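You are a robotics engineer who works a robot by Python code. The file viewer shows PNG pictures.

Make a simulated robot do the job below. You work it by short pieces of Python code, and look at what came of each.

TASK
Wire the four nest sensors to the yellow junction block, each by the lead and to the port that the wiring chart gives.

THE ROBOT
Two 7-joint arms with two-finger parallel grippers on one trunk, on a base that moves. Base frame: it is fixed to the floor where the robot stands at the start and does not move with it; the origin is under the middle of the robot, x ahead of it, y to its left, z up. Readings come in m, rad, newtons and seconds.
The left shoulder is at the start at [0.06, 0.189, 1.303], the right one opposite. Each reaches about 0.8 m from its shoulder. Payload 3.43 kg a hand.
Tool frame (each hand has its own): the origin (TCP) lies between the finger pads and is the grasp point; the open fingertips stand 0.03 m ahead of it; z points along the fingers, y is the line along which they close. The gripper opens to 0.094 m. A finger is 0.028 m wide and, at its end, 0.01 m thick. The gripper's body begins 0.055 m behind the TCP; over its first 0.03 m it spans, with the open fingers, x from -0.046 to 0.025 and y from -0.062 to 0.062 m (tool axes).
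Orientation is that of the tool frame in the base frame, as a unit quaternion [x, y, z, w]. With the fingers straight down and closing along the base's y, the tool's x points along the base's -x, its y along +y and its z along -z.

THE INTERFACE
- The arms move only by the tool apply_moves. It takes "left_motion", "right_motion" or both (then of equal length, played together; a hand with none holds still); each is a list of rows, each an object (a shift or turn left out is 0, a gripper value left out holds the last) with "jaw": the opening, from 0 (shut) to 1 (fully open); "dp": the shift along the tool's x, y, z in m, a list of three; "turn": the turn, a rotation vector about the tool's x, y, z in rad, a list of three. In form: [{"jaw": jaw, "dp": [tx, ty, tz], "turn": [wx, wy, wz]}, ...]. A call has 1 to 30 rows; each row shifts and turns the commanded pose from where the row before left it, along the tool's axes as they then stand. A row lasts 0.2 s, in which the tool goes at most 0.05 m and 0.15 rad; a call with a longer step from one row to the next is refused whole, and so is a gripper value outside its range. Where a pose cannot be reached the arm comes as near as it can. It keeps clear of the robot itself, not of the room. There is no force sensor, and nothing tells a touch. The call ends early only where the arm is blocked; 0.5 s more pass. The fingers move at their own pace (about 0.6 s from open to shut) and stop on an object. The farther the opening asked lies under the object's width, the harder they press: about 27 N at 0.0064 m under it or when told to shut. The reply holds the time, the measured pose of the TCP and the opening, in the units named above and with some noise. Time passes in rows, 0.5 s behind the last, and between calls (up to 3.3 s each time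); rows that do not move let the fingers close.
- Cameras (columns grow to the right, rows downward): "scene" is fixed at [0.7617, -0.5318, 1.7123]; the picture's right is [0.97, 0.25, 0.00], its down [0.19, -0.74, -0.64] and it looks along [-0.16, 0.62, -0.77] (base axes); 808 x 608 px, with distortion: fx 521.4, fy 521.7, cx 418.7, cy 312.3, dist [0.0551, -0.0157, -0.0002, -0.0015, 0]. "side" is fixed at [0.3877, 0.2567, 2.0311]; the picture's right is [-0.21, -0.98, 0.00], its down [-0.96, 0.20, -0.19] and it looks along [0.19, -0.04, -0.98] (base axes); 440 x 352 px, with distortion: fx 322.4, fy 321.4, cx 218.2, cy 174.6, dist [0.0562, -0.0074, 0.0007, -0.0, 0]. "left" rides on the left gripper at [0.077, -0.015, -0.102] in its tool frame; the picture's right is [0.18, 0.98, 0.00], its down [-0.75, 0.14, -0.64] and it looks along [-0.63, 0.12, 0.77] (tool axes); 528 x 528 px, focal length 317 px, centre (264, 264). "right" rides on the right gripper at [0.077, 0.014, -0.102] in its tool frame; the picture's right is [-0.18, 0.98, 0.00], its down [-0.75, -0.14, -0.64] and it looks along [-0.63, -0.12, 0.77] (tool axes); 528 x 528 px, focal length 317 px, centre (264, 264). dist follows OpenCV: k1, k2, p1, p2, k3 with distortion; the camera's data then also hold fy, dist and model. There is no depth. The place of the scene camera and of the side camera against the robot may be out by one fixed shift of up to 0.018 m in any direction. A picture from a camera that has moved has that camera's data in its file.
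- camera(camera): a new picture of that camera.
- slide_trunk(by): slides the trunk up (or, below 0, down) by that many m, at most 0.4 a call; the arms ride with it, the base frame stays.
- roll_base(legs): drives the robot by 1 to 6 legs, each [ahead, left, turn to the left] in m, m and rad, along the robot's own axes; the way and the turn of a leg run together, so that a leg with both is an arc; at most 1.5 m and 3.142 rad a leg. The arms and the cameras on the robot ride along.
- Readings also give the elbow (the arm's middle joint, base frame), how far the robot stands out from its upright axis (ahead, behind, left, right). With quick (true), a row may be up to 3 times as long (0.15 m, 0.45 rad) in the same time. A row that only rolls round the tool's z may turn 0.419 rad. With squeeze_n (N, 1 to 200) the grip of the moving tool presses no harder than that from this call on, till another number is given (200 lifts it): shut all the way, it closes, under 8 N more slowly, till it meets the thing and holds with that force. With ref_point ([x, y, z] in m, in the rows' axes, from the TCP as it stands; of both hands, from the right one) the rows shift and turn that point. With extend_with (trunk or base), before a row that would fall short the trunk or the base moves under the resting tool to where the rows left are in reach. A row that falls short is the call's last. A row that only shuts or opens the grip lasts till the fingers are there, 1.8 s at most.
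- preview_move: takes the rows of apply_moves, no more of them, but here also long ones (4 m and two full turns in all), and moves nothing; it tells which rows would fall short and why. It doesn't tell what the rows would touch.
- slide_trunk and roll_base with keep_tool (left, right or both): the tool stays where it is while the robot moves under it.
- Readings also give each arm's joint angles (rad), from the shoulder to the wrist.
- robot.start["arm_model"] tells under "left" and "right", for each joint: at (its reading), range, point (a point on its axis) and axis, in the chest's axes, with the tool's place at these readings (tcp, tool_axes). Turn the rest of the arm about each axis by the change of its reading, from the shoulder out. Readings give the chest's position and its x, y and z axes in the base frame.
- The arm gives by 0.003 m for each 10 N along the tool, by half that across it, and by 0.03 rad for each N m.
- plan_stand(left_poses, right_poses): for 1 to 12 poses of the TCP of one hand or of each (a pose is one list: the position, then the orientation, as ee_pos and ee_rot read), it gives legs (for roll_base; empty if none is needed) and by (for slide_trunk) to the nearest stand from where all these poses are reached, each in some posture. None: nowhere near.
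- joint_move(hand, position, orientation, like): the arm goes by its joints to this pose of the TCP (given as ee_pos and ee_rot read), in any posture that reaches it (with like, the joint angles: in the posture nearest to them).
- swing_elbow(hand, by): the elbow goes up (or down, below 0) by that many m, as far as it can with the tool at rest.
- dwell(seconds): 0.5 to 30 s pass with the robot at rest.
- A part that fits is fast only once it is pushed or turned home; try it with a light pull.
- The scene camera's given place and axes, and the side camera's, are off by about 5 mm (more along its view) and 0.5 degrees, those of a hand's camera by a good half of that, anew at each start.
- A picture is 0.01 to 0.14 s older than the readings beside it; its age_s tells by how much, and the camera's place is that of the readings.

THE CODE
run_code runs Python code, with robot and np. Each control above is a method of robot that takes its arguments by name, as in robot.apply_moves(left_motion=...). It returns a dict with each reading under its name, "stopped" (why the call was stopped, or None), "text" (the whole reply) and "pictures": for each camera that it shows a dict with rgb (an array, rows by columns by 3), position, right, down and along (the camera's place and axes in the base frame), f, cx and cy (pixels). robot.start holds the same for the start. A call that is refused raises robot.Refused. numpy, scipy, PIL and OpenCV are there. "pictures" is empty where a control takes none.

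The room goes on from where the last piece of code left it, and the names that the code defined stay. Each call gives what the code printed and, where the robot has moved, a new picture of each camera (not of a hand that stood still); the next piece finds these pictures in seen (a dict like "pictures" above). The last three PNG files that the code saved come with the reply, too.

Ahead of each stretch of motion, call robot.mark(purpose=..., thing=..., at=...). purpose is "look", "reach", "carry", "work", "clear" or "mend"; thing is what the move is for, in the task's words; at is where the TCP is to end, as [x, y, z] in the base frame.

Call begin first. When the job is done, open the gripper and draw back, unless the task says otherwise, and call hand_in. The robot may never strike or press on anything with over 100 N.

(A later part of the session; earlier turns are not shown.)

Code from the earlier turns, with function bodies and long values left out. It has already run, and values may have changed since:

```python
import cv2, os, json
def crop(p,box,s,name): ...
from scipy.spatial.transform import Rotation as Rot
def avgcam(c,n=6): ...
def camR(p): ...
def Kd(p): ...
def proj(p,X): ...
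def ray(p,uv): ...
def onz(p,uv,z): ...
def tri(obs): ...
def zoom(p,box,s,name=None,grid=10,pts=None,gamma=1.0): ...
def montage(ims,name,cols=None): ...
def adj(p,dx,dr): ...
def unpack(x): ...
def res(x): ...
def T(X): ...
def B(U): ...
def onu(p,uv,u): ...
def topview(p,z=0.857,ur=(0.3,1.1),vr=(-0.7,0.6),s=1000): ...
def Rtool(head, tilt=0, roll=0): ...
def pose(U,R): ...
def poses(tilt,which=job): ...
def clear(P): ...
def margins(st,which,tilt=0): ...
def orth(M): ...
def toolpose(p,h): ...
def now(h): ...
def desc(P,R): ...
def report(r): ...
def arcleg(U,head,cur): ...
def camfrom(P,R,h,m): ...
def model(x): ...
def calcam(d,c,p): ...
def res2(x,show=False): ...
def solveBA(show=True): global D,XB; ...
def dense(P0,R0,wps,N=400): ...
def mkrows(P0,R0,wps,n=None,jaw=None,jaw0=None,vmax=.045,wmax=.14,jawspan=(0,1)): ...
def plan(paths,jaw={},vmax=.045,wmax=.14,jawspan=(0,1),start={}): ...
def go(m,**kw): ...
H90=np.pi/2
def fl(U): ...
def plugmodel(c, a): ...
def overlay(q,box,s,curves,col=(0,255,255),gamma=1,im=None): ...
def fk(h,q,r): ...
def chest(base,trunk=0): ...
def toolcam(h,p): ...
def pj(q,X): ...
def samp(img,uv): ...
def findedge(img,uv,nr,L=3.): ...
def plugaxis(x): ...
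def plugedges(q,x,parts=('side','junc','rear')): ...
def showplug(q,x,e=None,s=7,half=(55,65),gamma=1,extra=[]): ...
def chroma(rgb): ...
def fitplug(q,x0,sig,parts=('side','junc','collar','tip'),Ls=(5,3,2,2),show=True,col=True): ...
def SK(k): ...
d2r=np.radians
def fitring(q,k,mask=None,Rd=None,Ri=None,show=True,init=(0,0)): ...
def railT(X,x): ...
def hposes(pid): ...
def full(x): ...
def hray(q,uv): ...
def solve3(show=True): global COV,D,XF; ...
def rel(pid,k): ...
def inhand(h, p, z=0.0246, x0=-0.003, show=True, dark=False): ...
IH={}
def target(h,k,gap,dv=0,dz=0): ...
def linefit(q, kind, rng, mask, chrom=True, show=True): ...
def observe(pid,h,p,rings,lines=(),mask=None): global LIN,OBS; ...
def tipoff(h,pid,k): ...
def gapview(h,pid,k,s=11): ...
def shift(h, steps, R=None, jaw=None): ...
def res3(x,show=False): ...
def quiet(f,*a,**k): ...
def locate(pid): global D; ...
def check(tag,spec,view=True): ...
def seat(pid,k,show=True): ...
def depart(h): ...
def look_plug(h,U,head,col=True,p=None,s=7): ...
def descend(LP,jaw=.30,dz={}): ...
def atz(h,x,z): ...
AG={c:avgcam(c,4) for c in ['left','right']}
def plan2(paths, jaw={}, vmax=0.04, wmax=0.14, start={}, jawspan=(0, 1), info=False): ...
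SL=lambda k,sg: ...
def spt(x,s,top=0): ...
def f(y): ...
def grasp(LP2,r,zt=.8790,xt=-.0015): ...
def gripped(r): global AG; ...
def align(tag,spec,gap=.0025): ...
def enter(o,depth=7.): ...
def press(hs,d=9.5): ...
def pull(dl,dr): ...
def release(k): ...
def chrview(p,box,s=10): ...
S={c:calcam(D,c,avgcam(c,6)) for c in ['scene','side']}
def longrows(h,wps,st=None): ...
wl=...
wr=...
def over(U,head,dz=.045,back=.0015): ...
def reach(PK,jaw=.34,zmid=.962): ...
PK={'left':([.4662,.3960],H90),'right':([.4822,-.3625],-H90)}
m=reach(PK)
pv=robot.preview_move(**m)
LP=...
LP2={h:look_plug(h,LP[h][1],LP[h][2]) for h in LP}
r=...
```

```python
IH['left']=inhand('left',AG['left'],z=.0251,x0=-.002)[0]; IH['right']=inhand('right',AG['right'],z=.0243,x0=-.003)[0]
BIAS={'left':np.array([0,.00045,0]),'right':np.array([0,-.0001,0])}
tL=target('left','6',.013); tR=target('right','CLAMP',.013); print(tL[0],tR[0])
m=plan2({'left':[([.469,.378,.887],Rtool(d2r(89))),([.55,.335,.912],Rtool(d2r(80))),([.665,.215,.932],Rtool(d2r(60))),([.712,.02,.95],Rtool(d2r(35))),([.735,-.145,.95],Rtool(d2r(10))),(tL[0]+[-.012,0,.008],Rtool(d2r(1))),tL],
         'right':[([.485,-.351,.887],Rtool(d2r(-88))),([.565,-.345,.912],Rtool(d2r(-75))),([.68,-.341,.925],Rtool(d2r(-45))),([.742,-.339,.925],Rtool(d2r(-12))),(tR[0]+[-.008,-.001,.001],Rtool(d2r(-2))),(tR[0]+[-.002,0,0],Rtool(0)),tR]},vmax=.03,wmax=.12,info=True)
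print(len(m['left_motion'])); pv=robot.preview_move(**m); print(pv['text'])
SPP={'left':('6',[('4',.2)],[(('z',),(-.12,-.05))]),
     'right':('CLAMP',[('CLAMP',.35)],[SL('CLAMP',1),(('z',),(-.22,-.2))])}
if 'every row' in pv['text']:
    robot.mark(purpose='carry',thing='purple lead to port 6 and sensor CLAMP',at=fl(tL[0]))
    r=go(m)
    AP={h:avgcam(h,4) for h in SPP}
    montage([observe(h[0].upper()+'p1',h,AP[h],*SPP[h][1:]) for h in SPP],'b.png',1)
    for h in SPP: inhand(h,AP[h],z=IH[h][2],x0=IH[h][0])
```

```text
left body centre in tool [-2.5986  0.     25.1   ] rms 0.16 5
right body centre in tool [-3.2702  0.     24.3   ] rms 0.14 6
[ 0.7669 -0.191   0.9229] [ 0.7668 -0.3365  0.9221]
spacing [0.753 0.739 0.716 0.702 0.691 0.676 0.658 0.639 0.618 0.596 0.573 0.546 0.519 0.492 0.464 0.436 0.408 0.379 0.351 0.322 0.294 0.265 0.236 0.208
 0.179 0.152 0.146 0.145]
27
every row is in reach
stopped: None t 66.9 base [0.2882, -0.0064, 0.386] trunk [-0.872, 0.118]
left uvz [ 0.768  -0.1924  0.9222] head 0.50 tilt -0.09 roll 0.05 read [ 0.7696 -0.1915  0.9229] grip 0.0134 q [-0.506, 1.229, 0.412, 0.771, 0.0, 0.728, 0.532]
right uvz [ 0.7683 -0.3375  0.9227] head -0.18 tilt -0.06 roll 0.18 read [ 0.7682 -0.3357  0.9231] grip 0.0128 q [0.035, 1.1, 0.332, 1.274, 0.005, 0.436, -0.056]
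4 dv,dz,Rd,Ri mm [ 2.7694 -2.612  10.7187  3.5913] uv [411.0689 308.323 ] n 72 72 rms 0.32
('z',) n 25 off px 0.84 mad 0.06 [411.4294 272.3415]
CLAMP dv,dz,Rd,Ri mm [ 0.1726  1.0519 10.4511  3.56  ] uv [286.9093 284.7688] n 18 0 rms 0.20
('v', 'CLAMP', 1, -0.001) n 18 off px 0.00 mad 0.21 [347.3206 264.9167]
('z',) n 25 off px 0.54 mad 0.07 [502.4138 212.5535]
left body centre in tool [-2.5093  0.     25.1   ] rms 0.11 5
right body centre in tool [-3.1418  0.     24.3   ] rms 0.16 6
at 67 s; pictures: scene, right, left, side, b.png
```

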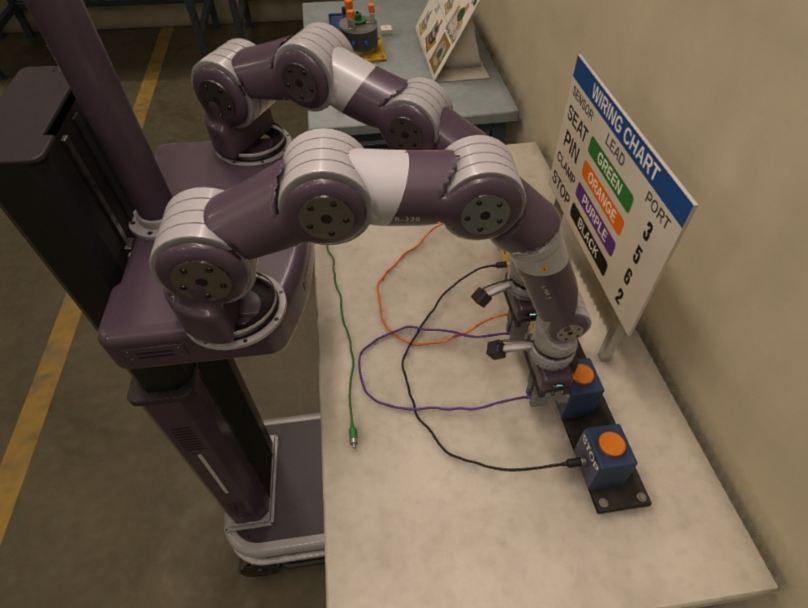

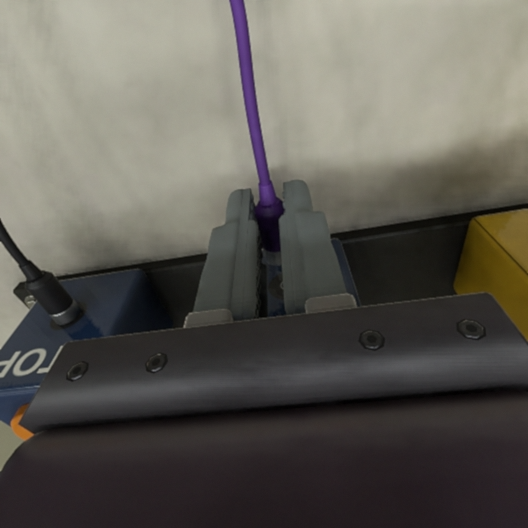

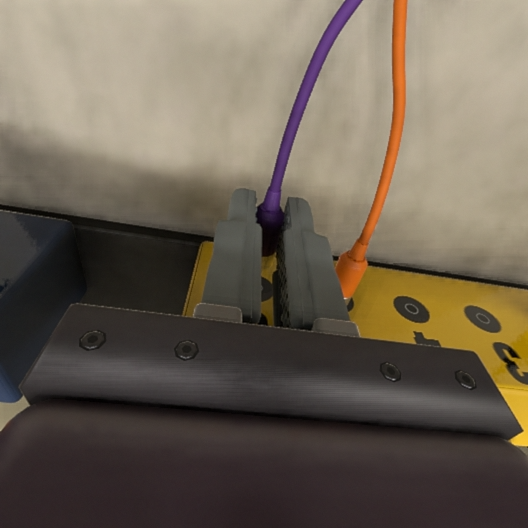

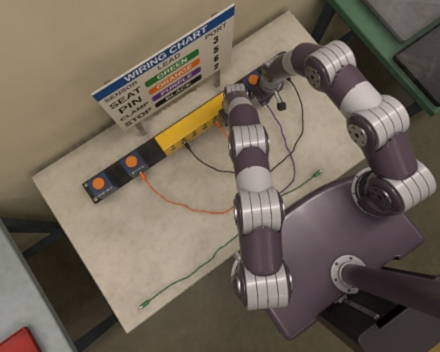

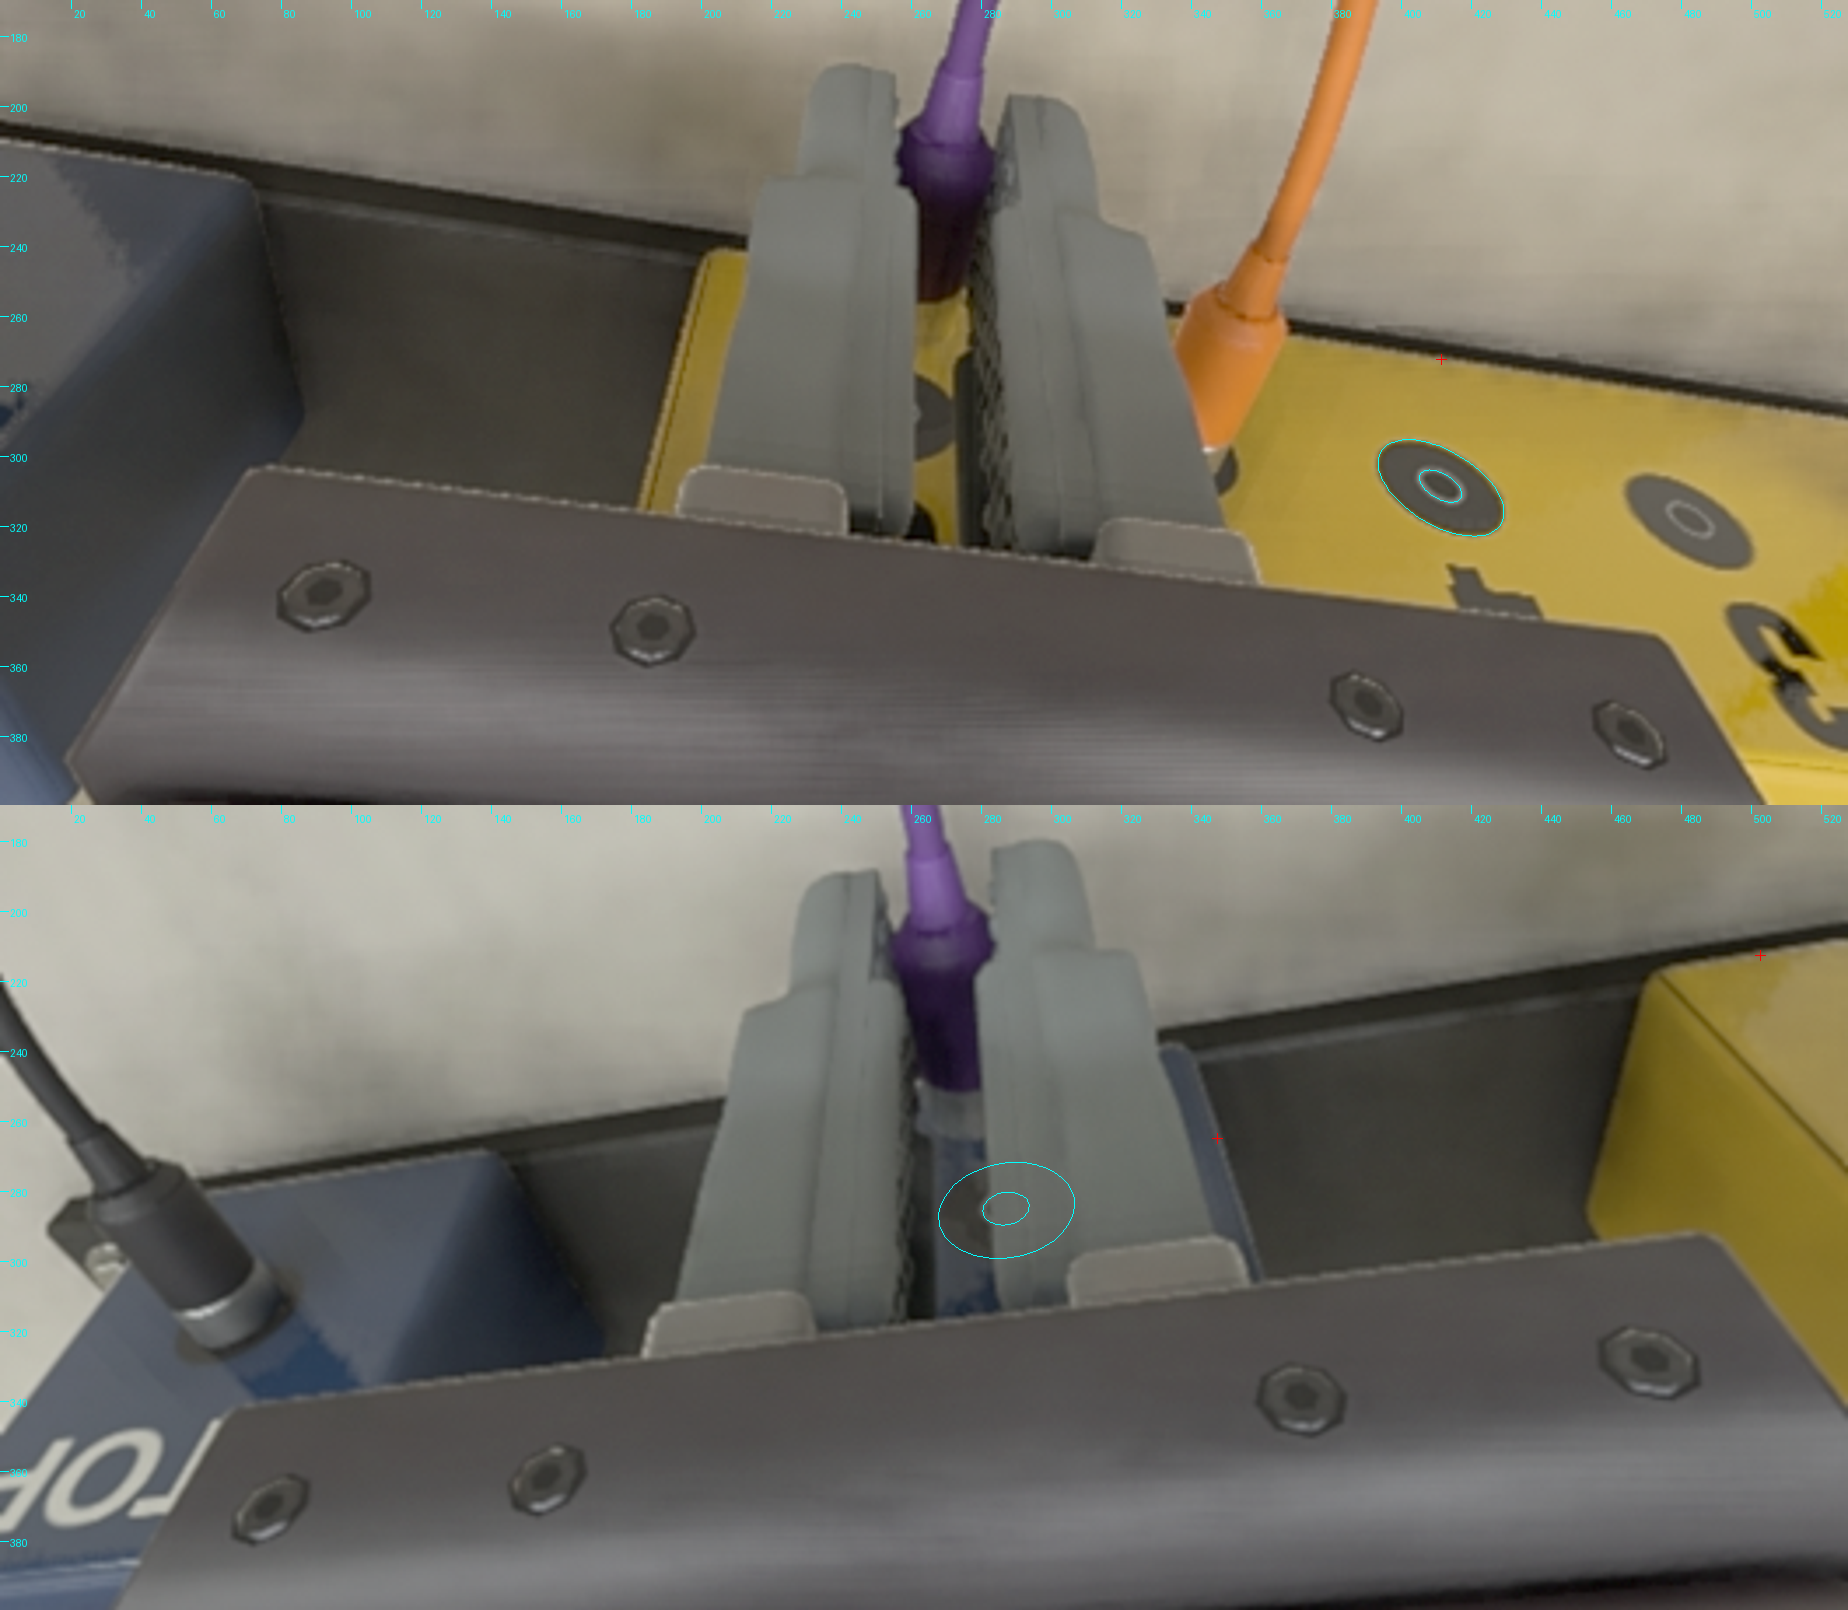

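```python
SPP={'left':('6',[('4',.15),('3',.2),('6',.6)],[SL('B',-1),(('z',),(-.12,-.05))]),
     'right':('CLAMP',[('CLAMP',.35)],[SL('CLAMP',1),(('z',),(-.22,-.2)),(('z',),(-.46,-.44))])}
o=check('p1',SPP,view=False)
im1=[gapview(h,h[0].upper()+'p1',SPP[h][0]) for h in SPP]; montage(im1,'b.png')
m=align('p1',SPP); pv=robot.preview_move(**m); print(pv['text'])
if 'every row' in pv['text'] and all(abs(v[1])<.005 and abs(v[2])<.005 for v in o.values()):
    r=go(m); o=check('p2',SPP)
```

```text
Lp1 shift [ 2.0773 -0.0872  0.4782] cost 3.2 14
left body centre in tool [-2.4898  0.     25.1   ] rms 0.13 5
left socket 6 minus tip, mm (u,v,z): [10.1119  2.1248  0.3147] | uvz [ 0.7699 -0.1934  0.9227] head 0.44 tilt -0.07 roll 0.08
Rp1 shift [-0.4752 -0.3169 -0.4131] cost 1.6 11
right body centre in tool [-3.1541  0.     24.3   ] rms 0.18 6
right socket CLAMP minus tip, mm (u,v,z): [12.169   1.1774 -0.0727] | uvz [ 0.7678 -0.3376  0.9223] head -0.26 tilt -0.07 roll 0.24
every row is in reach
stopped: None t 68.1 base [0.2882, -0.0064, 0.386] trunk [-0.872, 0.118]
left uvz [ 0.7766 -0.19    0.9217] head -0.04 tilt 0.46 roll -0.04 read [ 0.7764 -0.1893  0.9226] grip 0.0134 q [-0.496, 1.25, 0.396, 0.75, -0.005, 0.737, 0.518]
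right uvz [ 0.7771 -0.3367  0.9215] head 0.94 tilt 0.22 roll 0.25 read [ 0.7771 -0.3362  0.9208] grip 0.0128 q [0.035, 1.126, 0.316, 1.237, 0.007, 0.457, -0.073]
Lp2 shift [ 0.514  -0.3953 -0.0228] cost 1.1 14
left body centre in tool [-2.5368  0.     25.1   ] rms 0.10 5
left socket 6 minus tip, mm (u,v,z): [ 2.826  -0.3052  0.997 ] | uvz [ 0.7769 -0.1906  0.9217] head -0.08 tilt 0.47 roll -0.00
Rp2 shift [-0.309  -1.102  -0.4579] cost 2.4 11
right body centre in tool [-3.2043  0.     24.3   ] rms 0.13 6
right socket CLAMP minus tip, mm (u,v,z): [3.381  0.5776 0.952 ] | uvz [ 0.7764 -0.3376  0.9211] head 0.84 tilt 0.21 roll 0.30
at 68 s; pictures: scene, right, left, side, b.png, a.png
```

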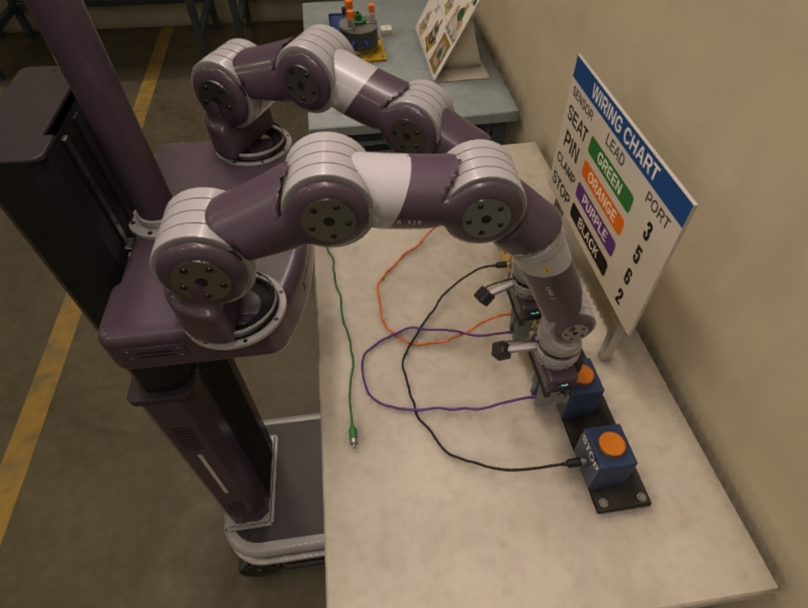

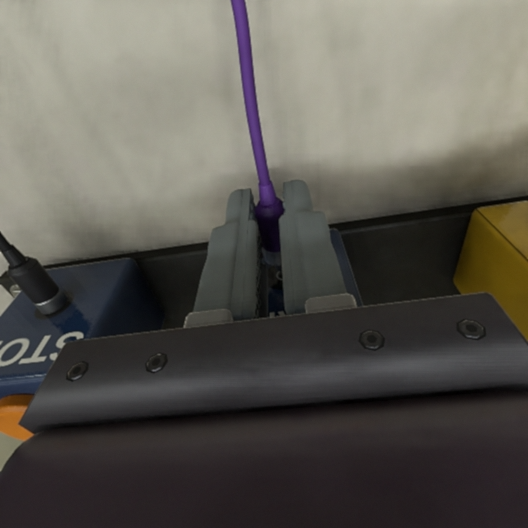

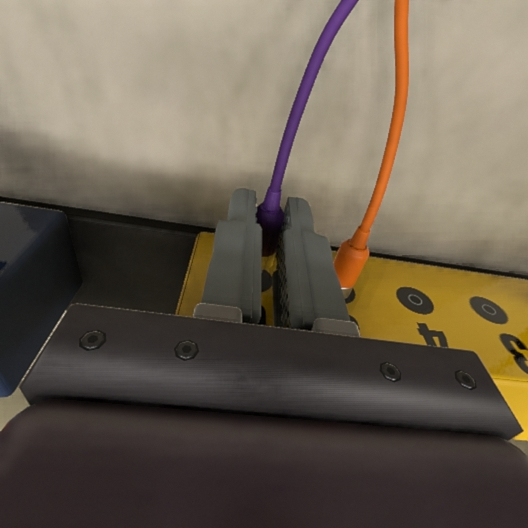

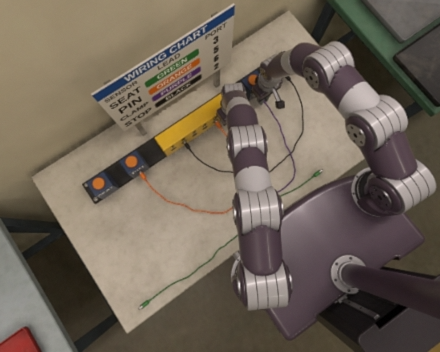

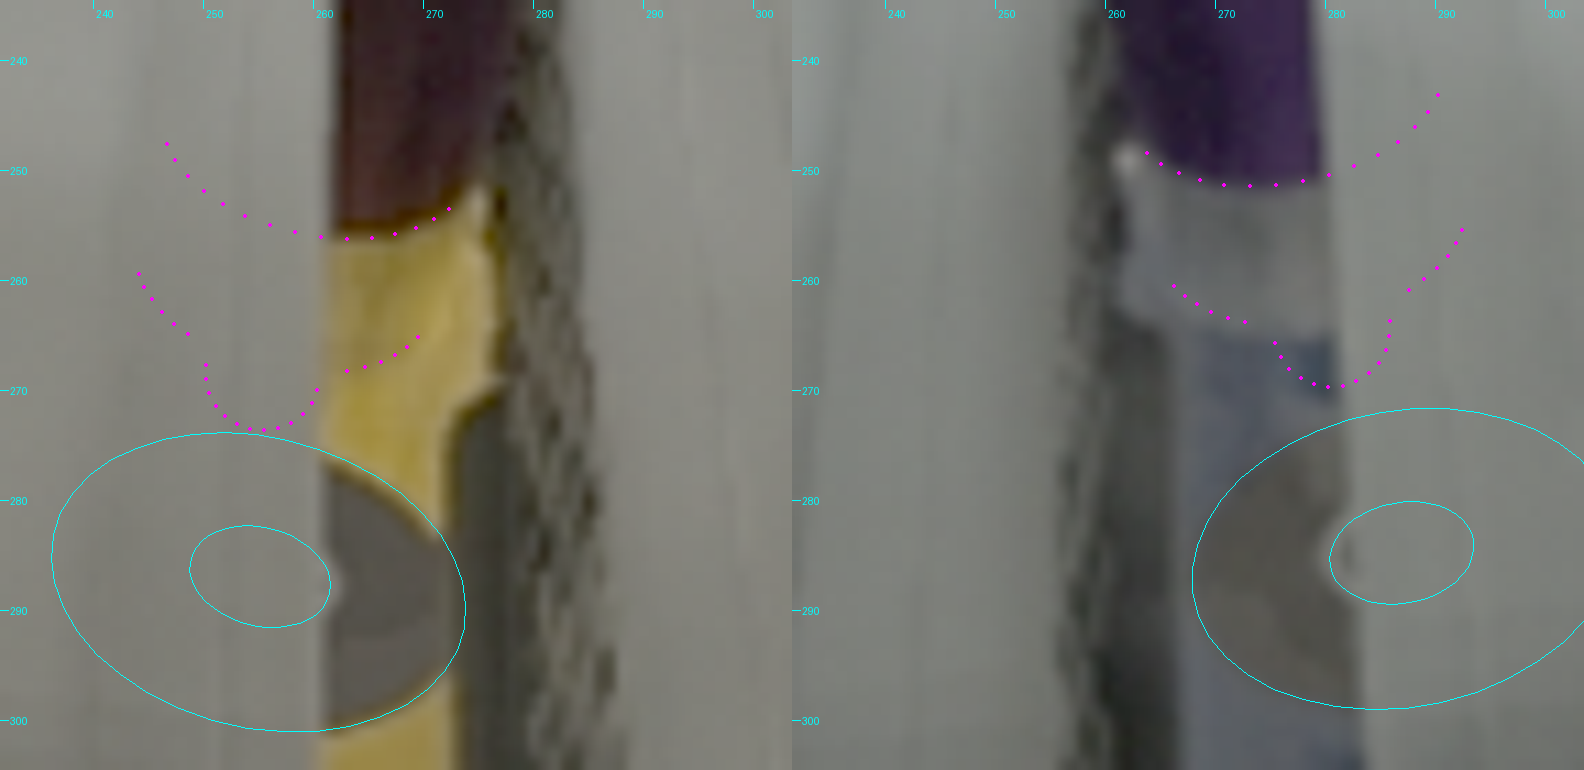

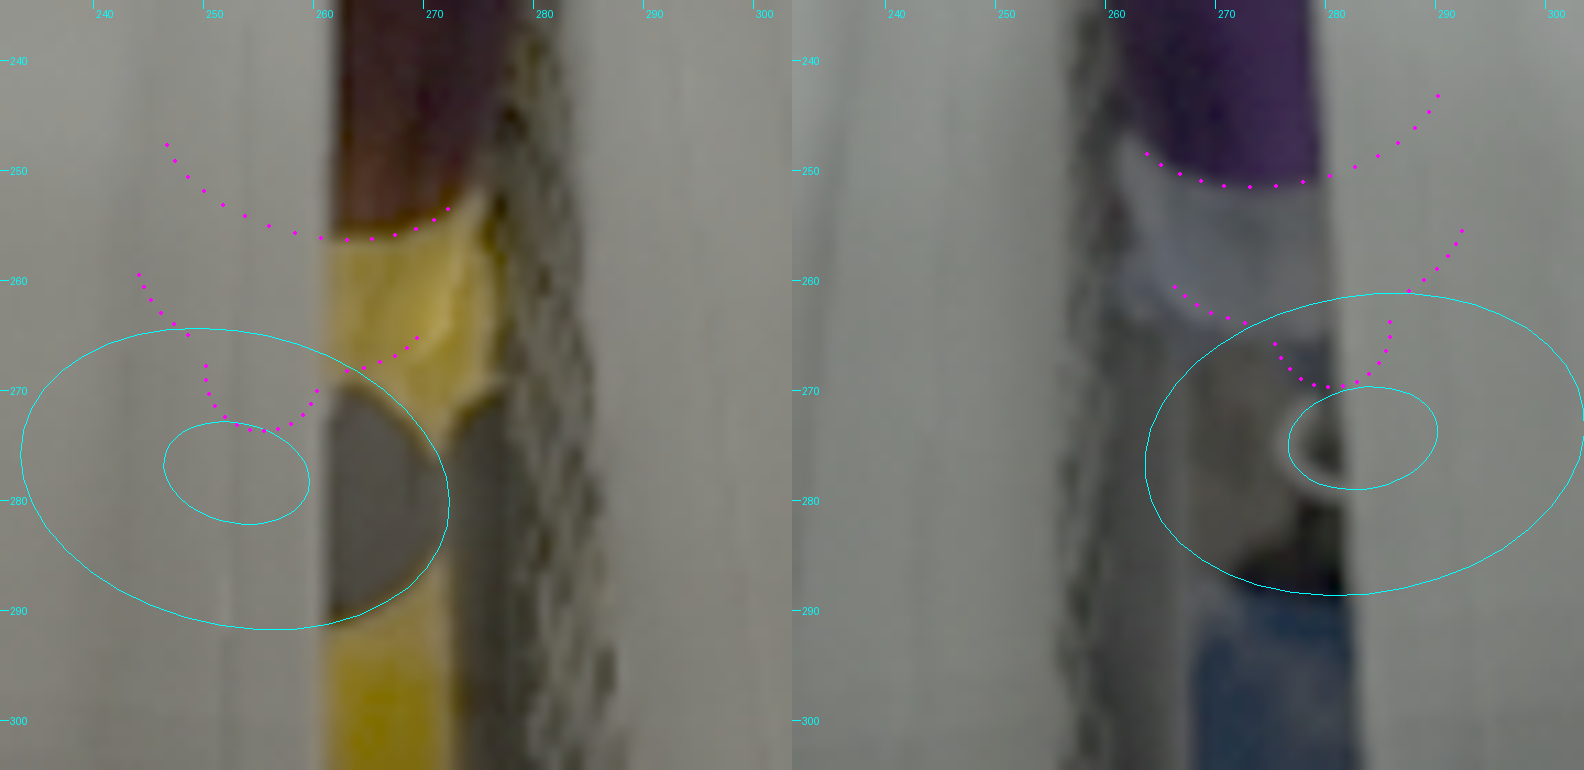

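```python
m=enter(o); mp=press(SPP); pv=robot.preview_move(**{k:m[k]+mp[k] for k in m}); print(pv['text'])
if 'every row' in pv['text']:
    robot.mark(purpose='work',thing='purple plugs into port 6 and sensor CLAMP',at=fl(target('left','6',-.0085)[0]))
    r=go(m)
    SPP={'left':('6',[('4',.15),('3',.2)],[SL('B',-1),(('z',),(-.12,-.05))]),
         'right':('CLAMP',[],[SL('CLAMP',1),(('z',),(-.22,-.2)),(('z',),(-.46,-.44))])}
    o2=check('p3',SPP); os.replace('a.png','b.png')
    if all(v[0]+v[2]*.9<-.0018 for v in o2.values()):
        r=go(mp); o3=check('p4',SPP); print(r['chest position'])
        for h in SPP: seat(h[0].upper()+'p4',SPP[h][0])
```

```text
every row is in reach
stopped: None t 69.4 base [0.288, -0.0065, 0.386] trunk [-0.872, 0.118]
left uvz [ 0.7819 -0.1898  0.9219] head -0.24 tilt 0.15 roll 0.09 read [ 0.7829 -0.1895  0.9235] grip 0.0134 q [-0.487, 1.302, 0.351, 0.7, 0.0, 0.787, 0.503]
right uvz [ 0.7831 -0.3356  0.9211] head 0.70 tilt -0.12 roll 0.14 read [ 0.7824 -0.3348  0.9237] grip 0.0128 q [0.03, 1.152, 0.293, 1.199, 0.003, 0.499, -0.061]
Lp3 shift [ 2.0752 -1.1904  1.0451] cost 4.4 12
left body centre in tool [-2.5239  0.     25.1   ] rms 0.06 5
left socket 6 minus tip, mm (u,v,z): [-3.5078  0.9709 -0.1221] | uvz [ 0.7834 -0.1918  0.923 ] head -0.28 tilt 0.17 roll 0.09
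Rp3 shift [ 0.324  -0.5177 -0.0326] cost 1.5 9
right body centre in tool [-3.2692  0.     24.3   ] rms 0.13 6
right socket CLAMP minus tip, mm (u,v,z): [-3.3944 -0.5801  1.1344] | uvz [ 0.7832 -0.3362  0.9211] head 0.61 tilt -0.12 roll 0.19
stopped: None t 70.8 base [0.2881, -0.0064, 0.386] trunk [-0.872, 0.118]
left uvz [ 0.7896 -0.1893  0.9232] head -0.26 tilt -0.23 roll 0.24 read [ 0.7894 -0.1916  0.9229] grip 0.0132 q [-0.48, 1.361, 0.3, 0.648, 0.002, 0.84, 0.494]
right uvz [ 0.7878 -0.3361  0.9224] head 0.43 tilt -0.55 roll -0.00 read [ 0.7873 -0.3362  0.9231] grip 0.0128 q [0.028, 1.19, 0.267, 1.15, -0.003, 0.546, -0.051]
Lp4 shift [ 0.6643 -2.1874 -0.2443] cost 2.7 12
left body centre in tool [-2.5199  0.     25.1   ] rms 0.09 5
left socket 6 minus tip, mm (u,v,z): [-9.2906  0.6902  0.1479] | uvz [ 0.7893 -0.1915  0.9229] head -0.26 tilt -0.23 roll 0.24
Rp4 shift [ 0.578  -0.0041  0.274 ] cost 1.1 9
right body centre in tool [-3.3373  0.     24.3   ] rms 0.16 6
right socket CLAMP minus tip, mm (u,v,z): [-8.381  -0.2367 -0.1861] | uvz [ 0.7883 -0.3363  0.9226] head 0.35 tilt -0.55 roll 0.04
[0.2855, -0.0113, 1.3003]
Lp4 6 junction -7.73 collar front 0.87 disc edge 0.31 mm (rel. to face)
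Rp4 CLAMP junction -8.10 collar front 0.29 disc edge -0.05 mm (rel. to face)
at 71 s; pictures: scene, right, left, side, b.png, a.png
```

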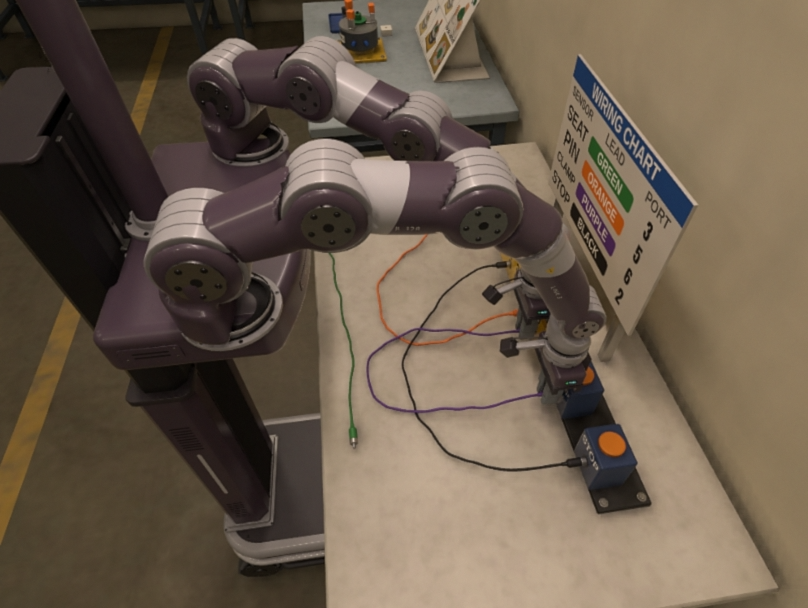

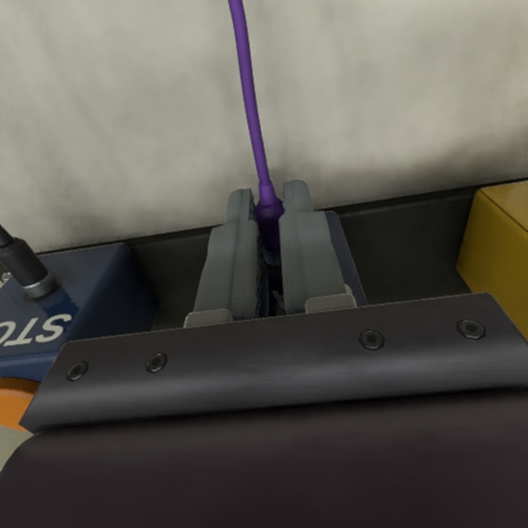

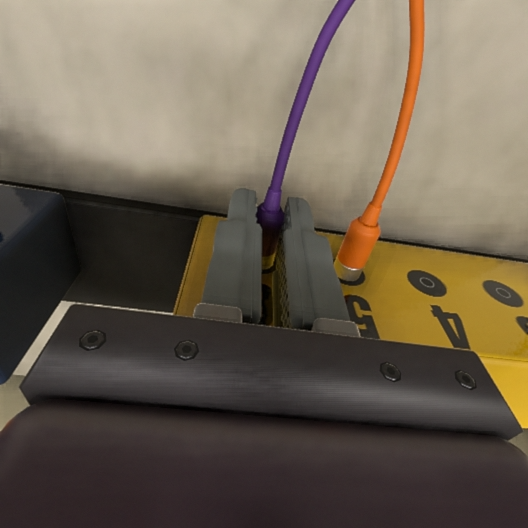

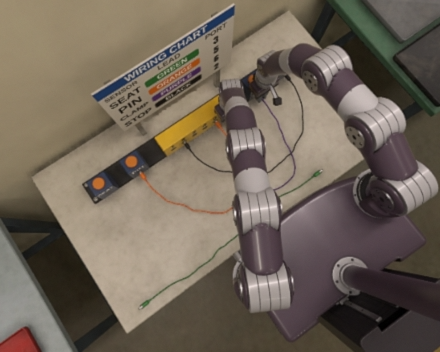

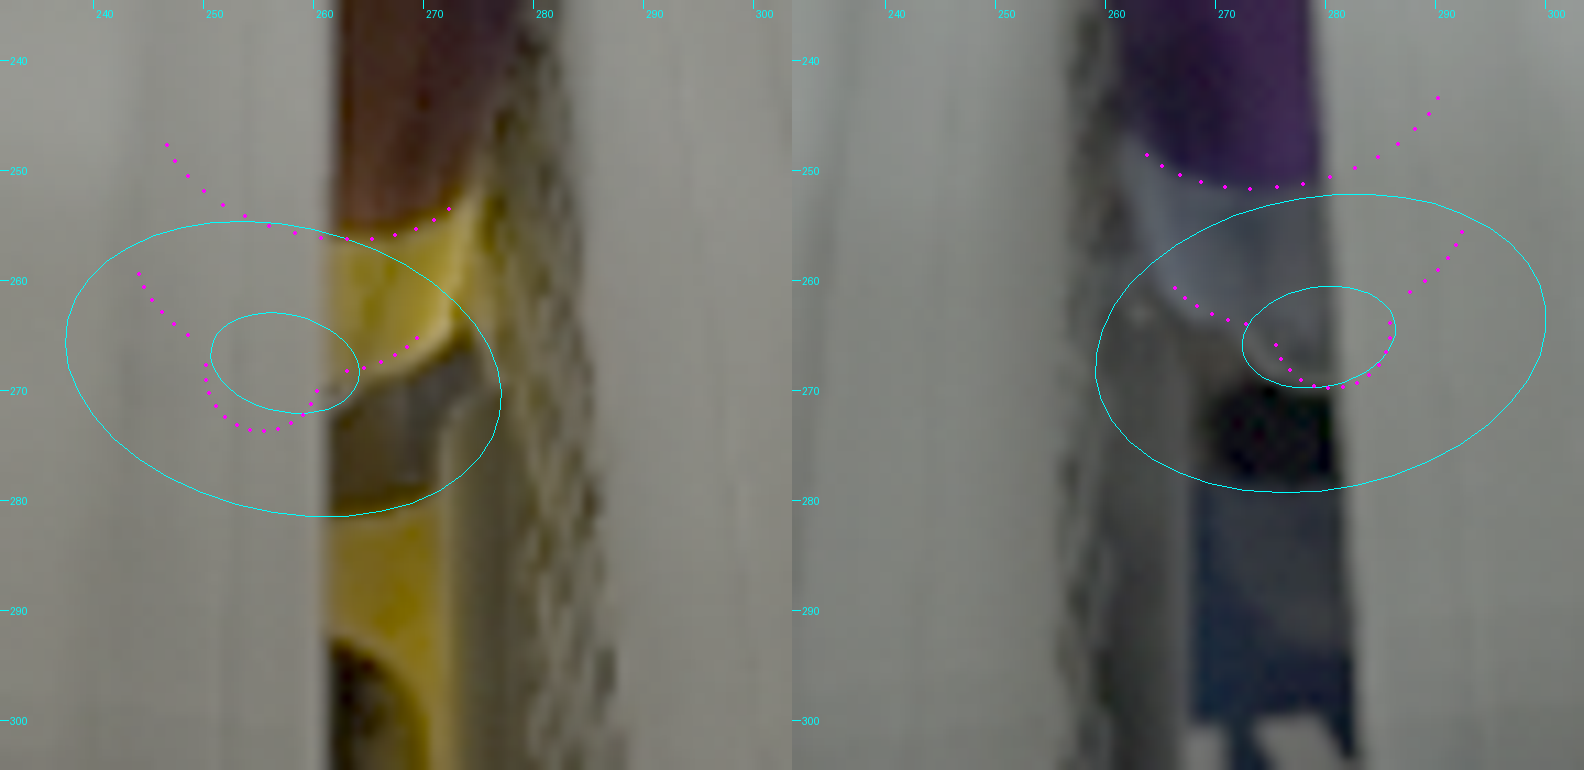

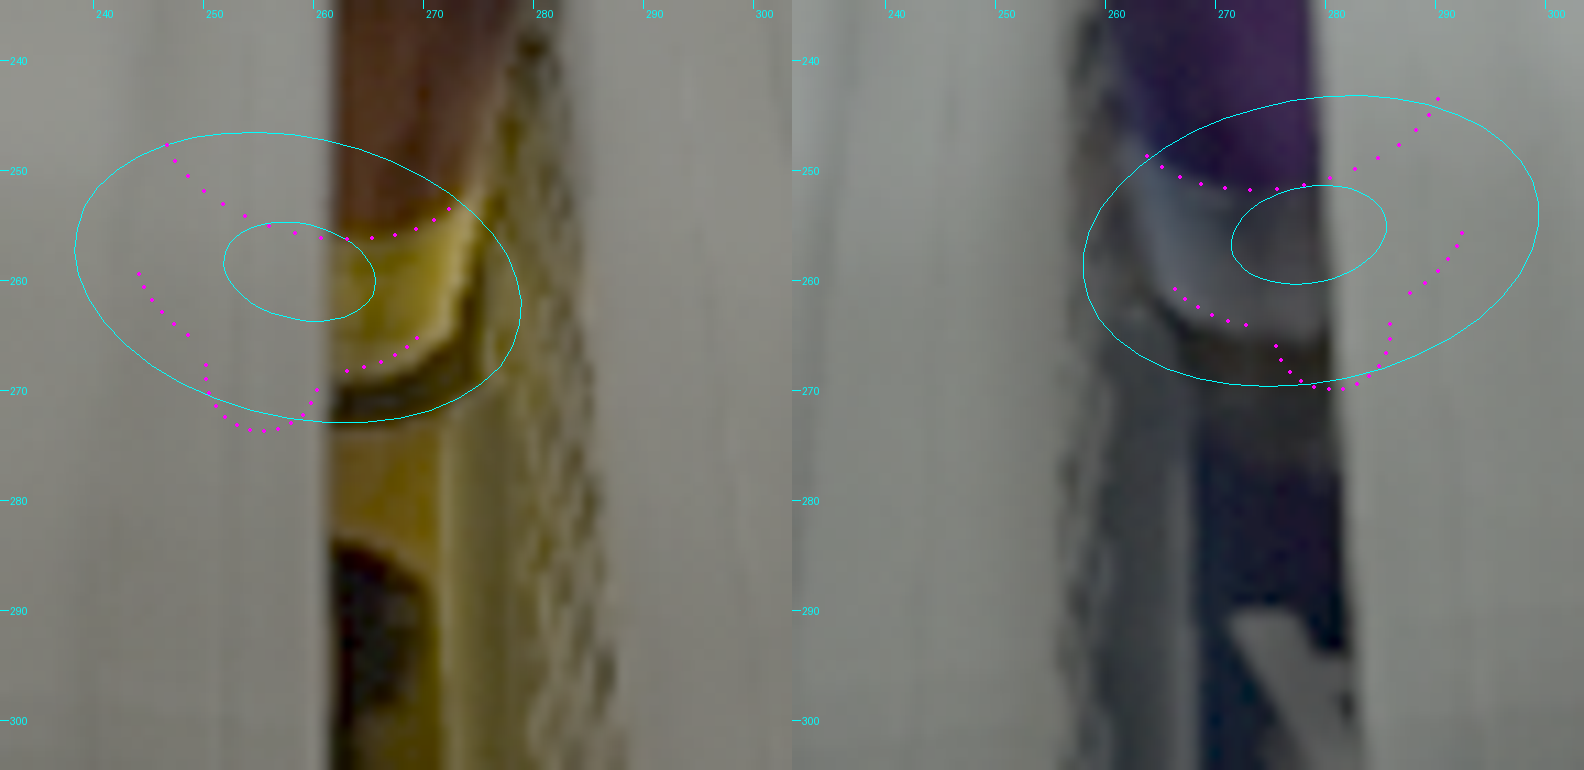

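```python
def pull2(dl,dr):
    return {h+'_motion':shift(h,[(1.2,0,0),(.3,0,0)]+[(-(d+1.5)*f,0,0) for f in (.24,.26,.24,.17,.09)]) for h,d in [('left',dl),('right',dr)]}
robot.mark(purpose='work',thing='purple plugs, light pull',at=fl(target('left','6',-.0085)[0]))
r=go(pull2(10.4,11.4)); print(r['chest position'],r['chest axes'][0])
o4=check('p5',SPP); os.replace('a.png','b.png')
ss=[seat(h[0].upper()+'p5',SPP[h][0]) for h in SPP]
if all(s_[0]>-9.1 for s_ in ss):
    robot.mark(purpose='clear',thing='purple plugs',at=fl(target('left','6',-.0085)[0]))
    r=go({h+'_motion':[dict(shift(h,[(1.5,0,0)])[0],jaw=.17),{'jaw':.29}] for h in SPP})
    AK2={c:avgcam(c,8) for c in ['left','right']}
    montage([zoom(AK2['left'],(228,185,300,290),10,gamma=.5),zoom(AK2['right'],(240,180,312,285),10,gamma=.4)],'a.png')
```

```text
stopped: None t 72.3 base [0.2885, -0.0062, 0.386] trunk [-0.872, 0.118]
left uvz [ 0.7882 -0.1911  0.9216] head -0.13 tilt 0.82 roll -0.15 read [ 0.789  -0.1916  0.9225] grip 0.0132 q [-0.489, 1.293, 0.356, 0.707, -0.007, 0.77, 0.511]
right uvz [ 0.7871 -0.3365  0.9227] head 0.56 tilt 0.27 roll -0.06 read [ 0.787  -0.3363  0.9227] grip 0.0128 q [0.03, 1.148, 0.297, 1.199, -0.002, 0.49, -0.054]
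[0.2918, -0.0086, 1.2997] [0.9253, 0.3793, -0.0034]
Lp5 shift [ 0.596  -0.0936  1.0143] cost 1.0 12
left body centre in tool [-2.4933  0.     25.1   ] rms 0.08 5
left socket 6 minus tip, mm (u,v,z): [-9.1079  0.7164 -0.0987] | uvz [ 0.7887 -0.1915  0.9226] head -0.14 tilt 0.83 roll -0.13
Rp5 shift [0.381  0.2044 0.2647] cost 2.6 9
right body centre in tool [-3.2685  0.     24.3   ] rms 0.12 6
right socket CLAMP minus tip, mm (u,v,z): [-7.8934 -0.1548 -0.9546] | uvz [ 0.7876 -0.3365  0.9229] head 0.42 tilt 0.28 roll 0.02
Lp5 6 junction -8.16 collar front 0.77 disc edge 0.12 mm (rel. to face)
Rp5 CLAMP junction -8.28 collar front 0.49 disc edge 0.19 mm (rel. to face)
stopped: None t 73.0 base [0.288, -0.0064, 0.386] trunk [-0.872, 0.118]
left uvz [ 0.7872 -0.1901  0.9218] head -0.10 tilt 0.17 roll -0.05 read [ 0.7867 -0.1895  0.9229] grip 0.0275 q [-0.487, 1.304, 0.346, 0.698, -0.003, 0.787, 0.508]
right uvz [ 0.7867 -0.3343  0.923 ] head 0.49 tilt -0.15 roll 0.13 read [ 0.7864 -0.3336  0.923 ] grip 0.0272 q [0.026, 1.155, 0.291, 1.192, 0.003, 0.504, -0.056]
at 73 s; pictures: scene, right, left, side, b.png, a.png
```

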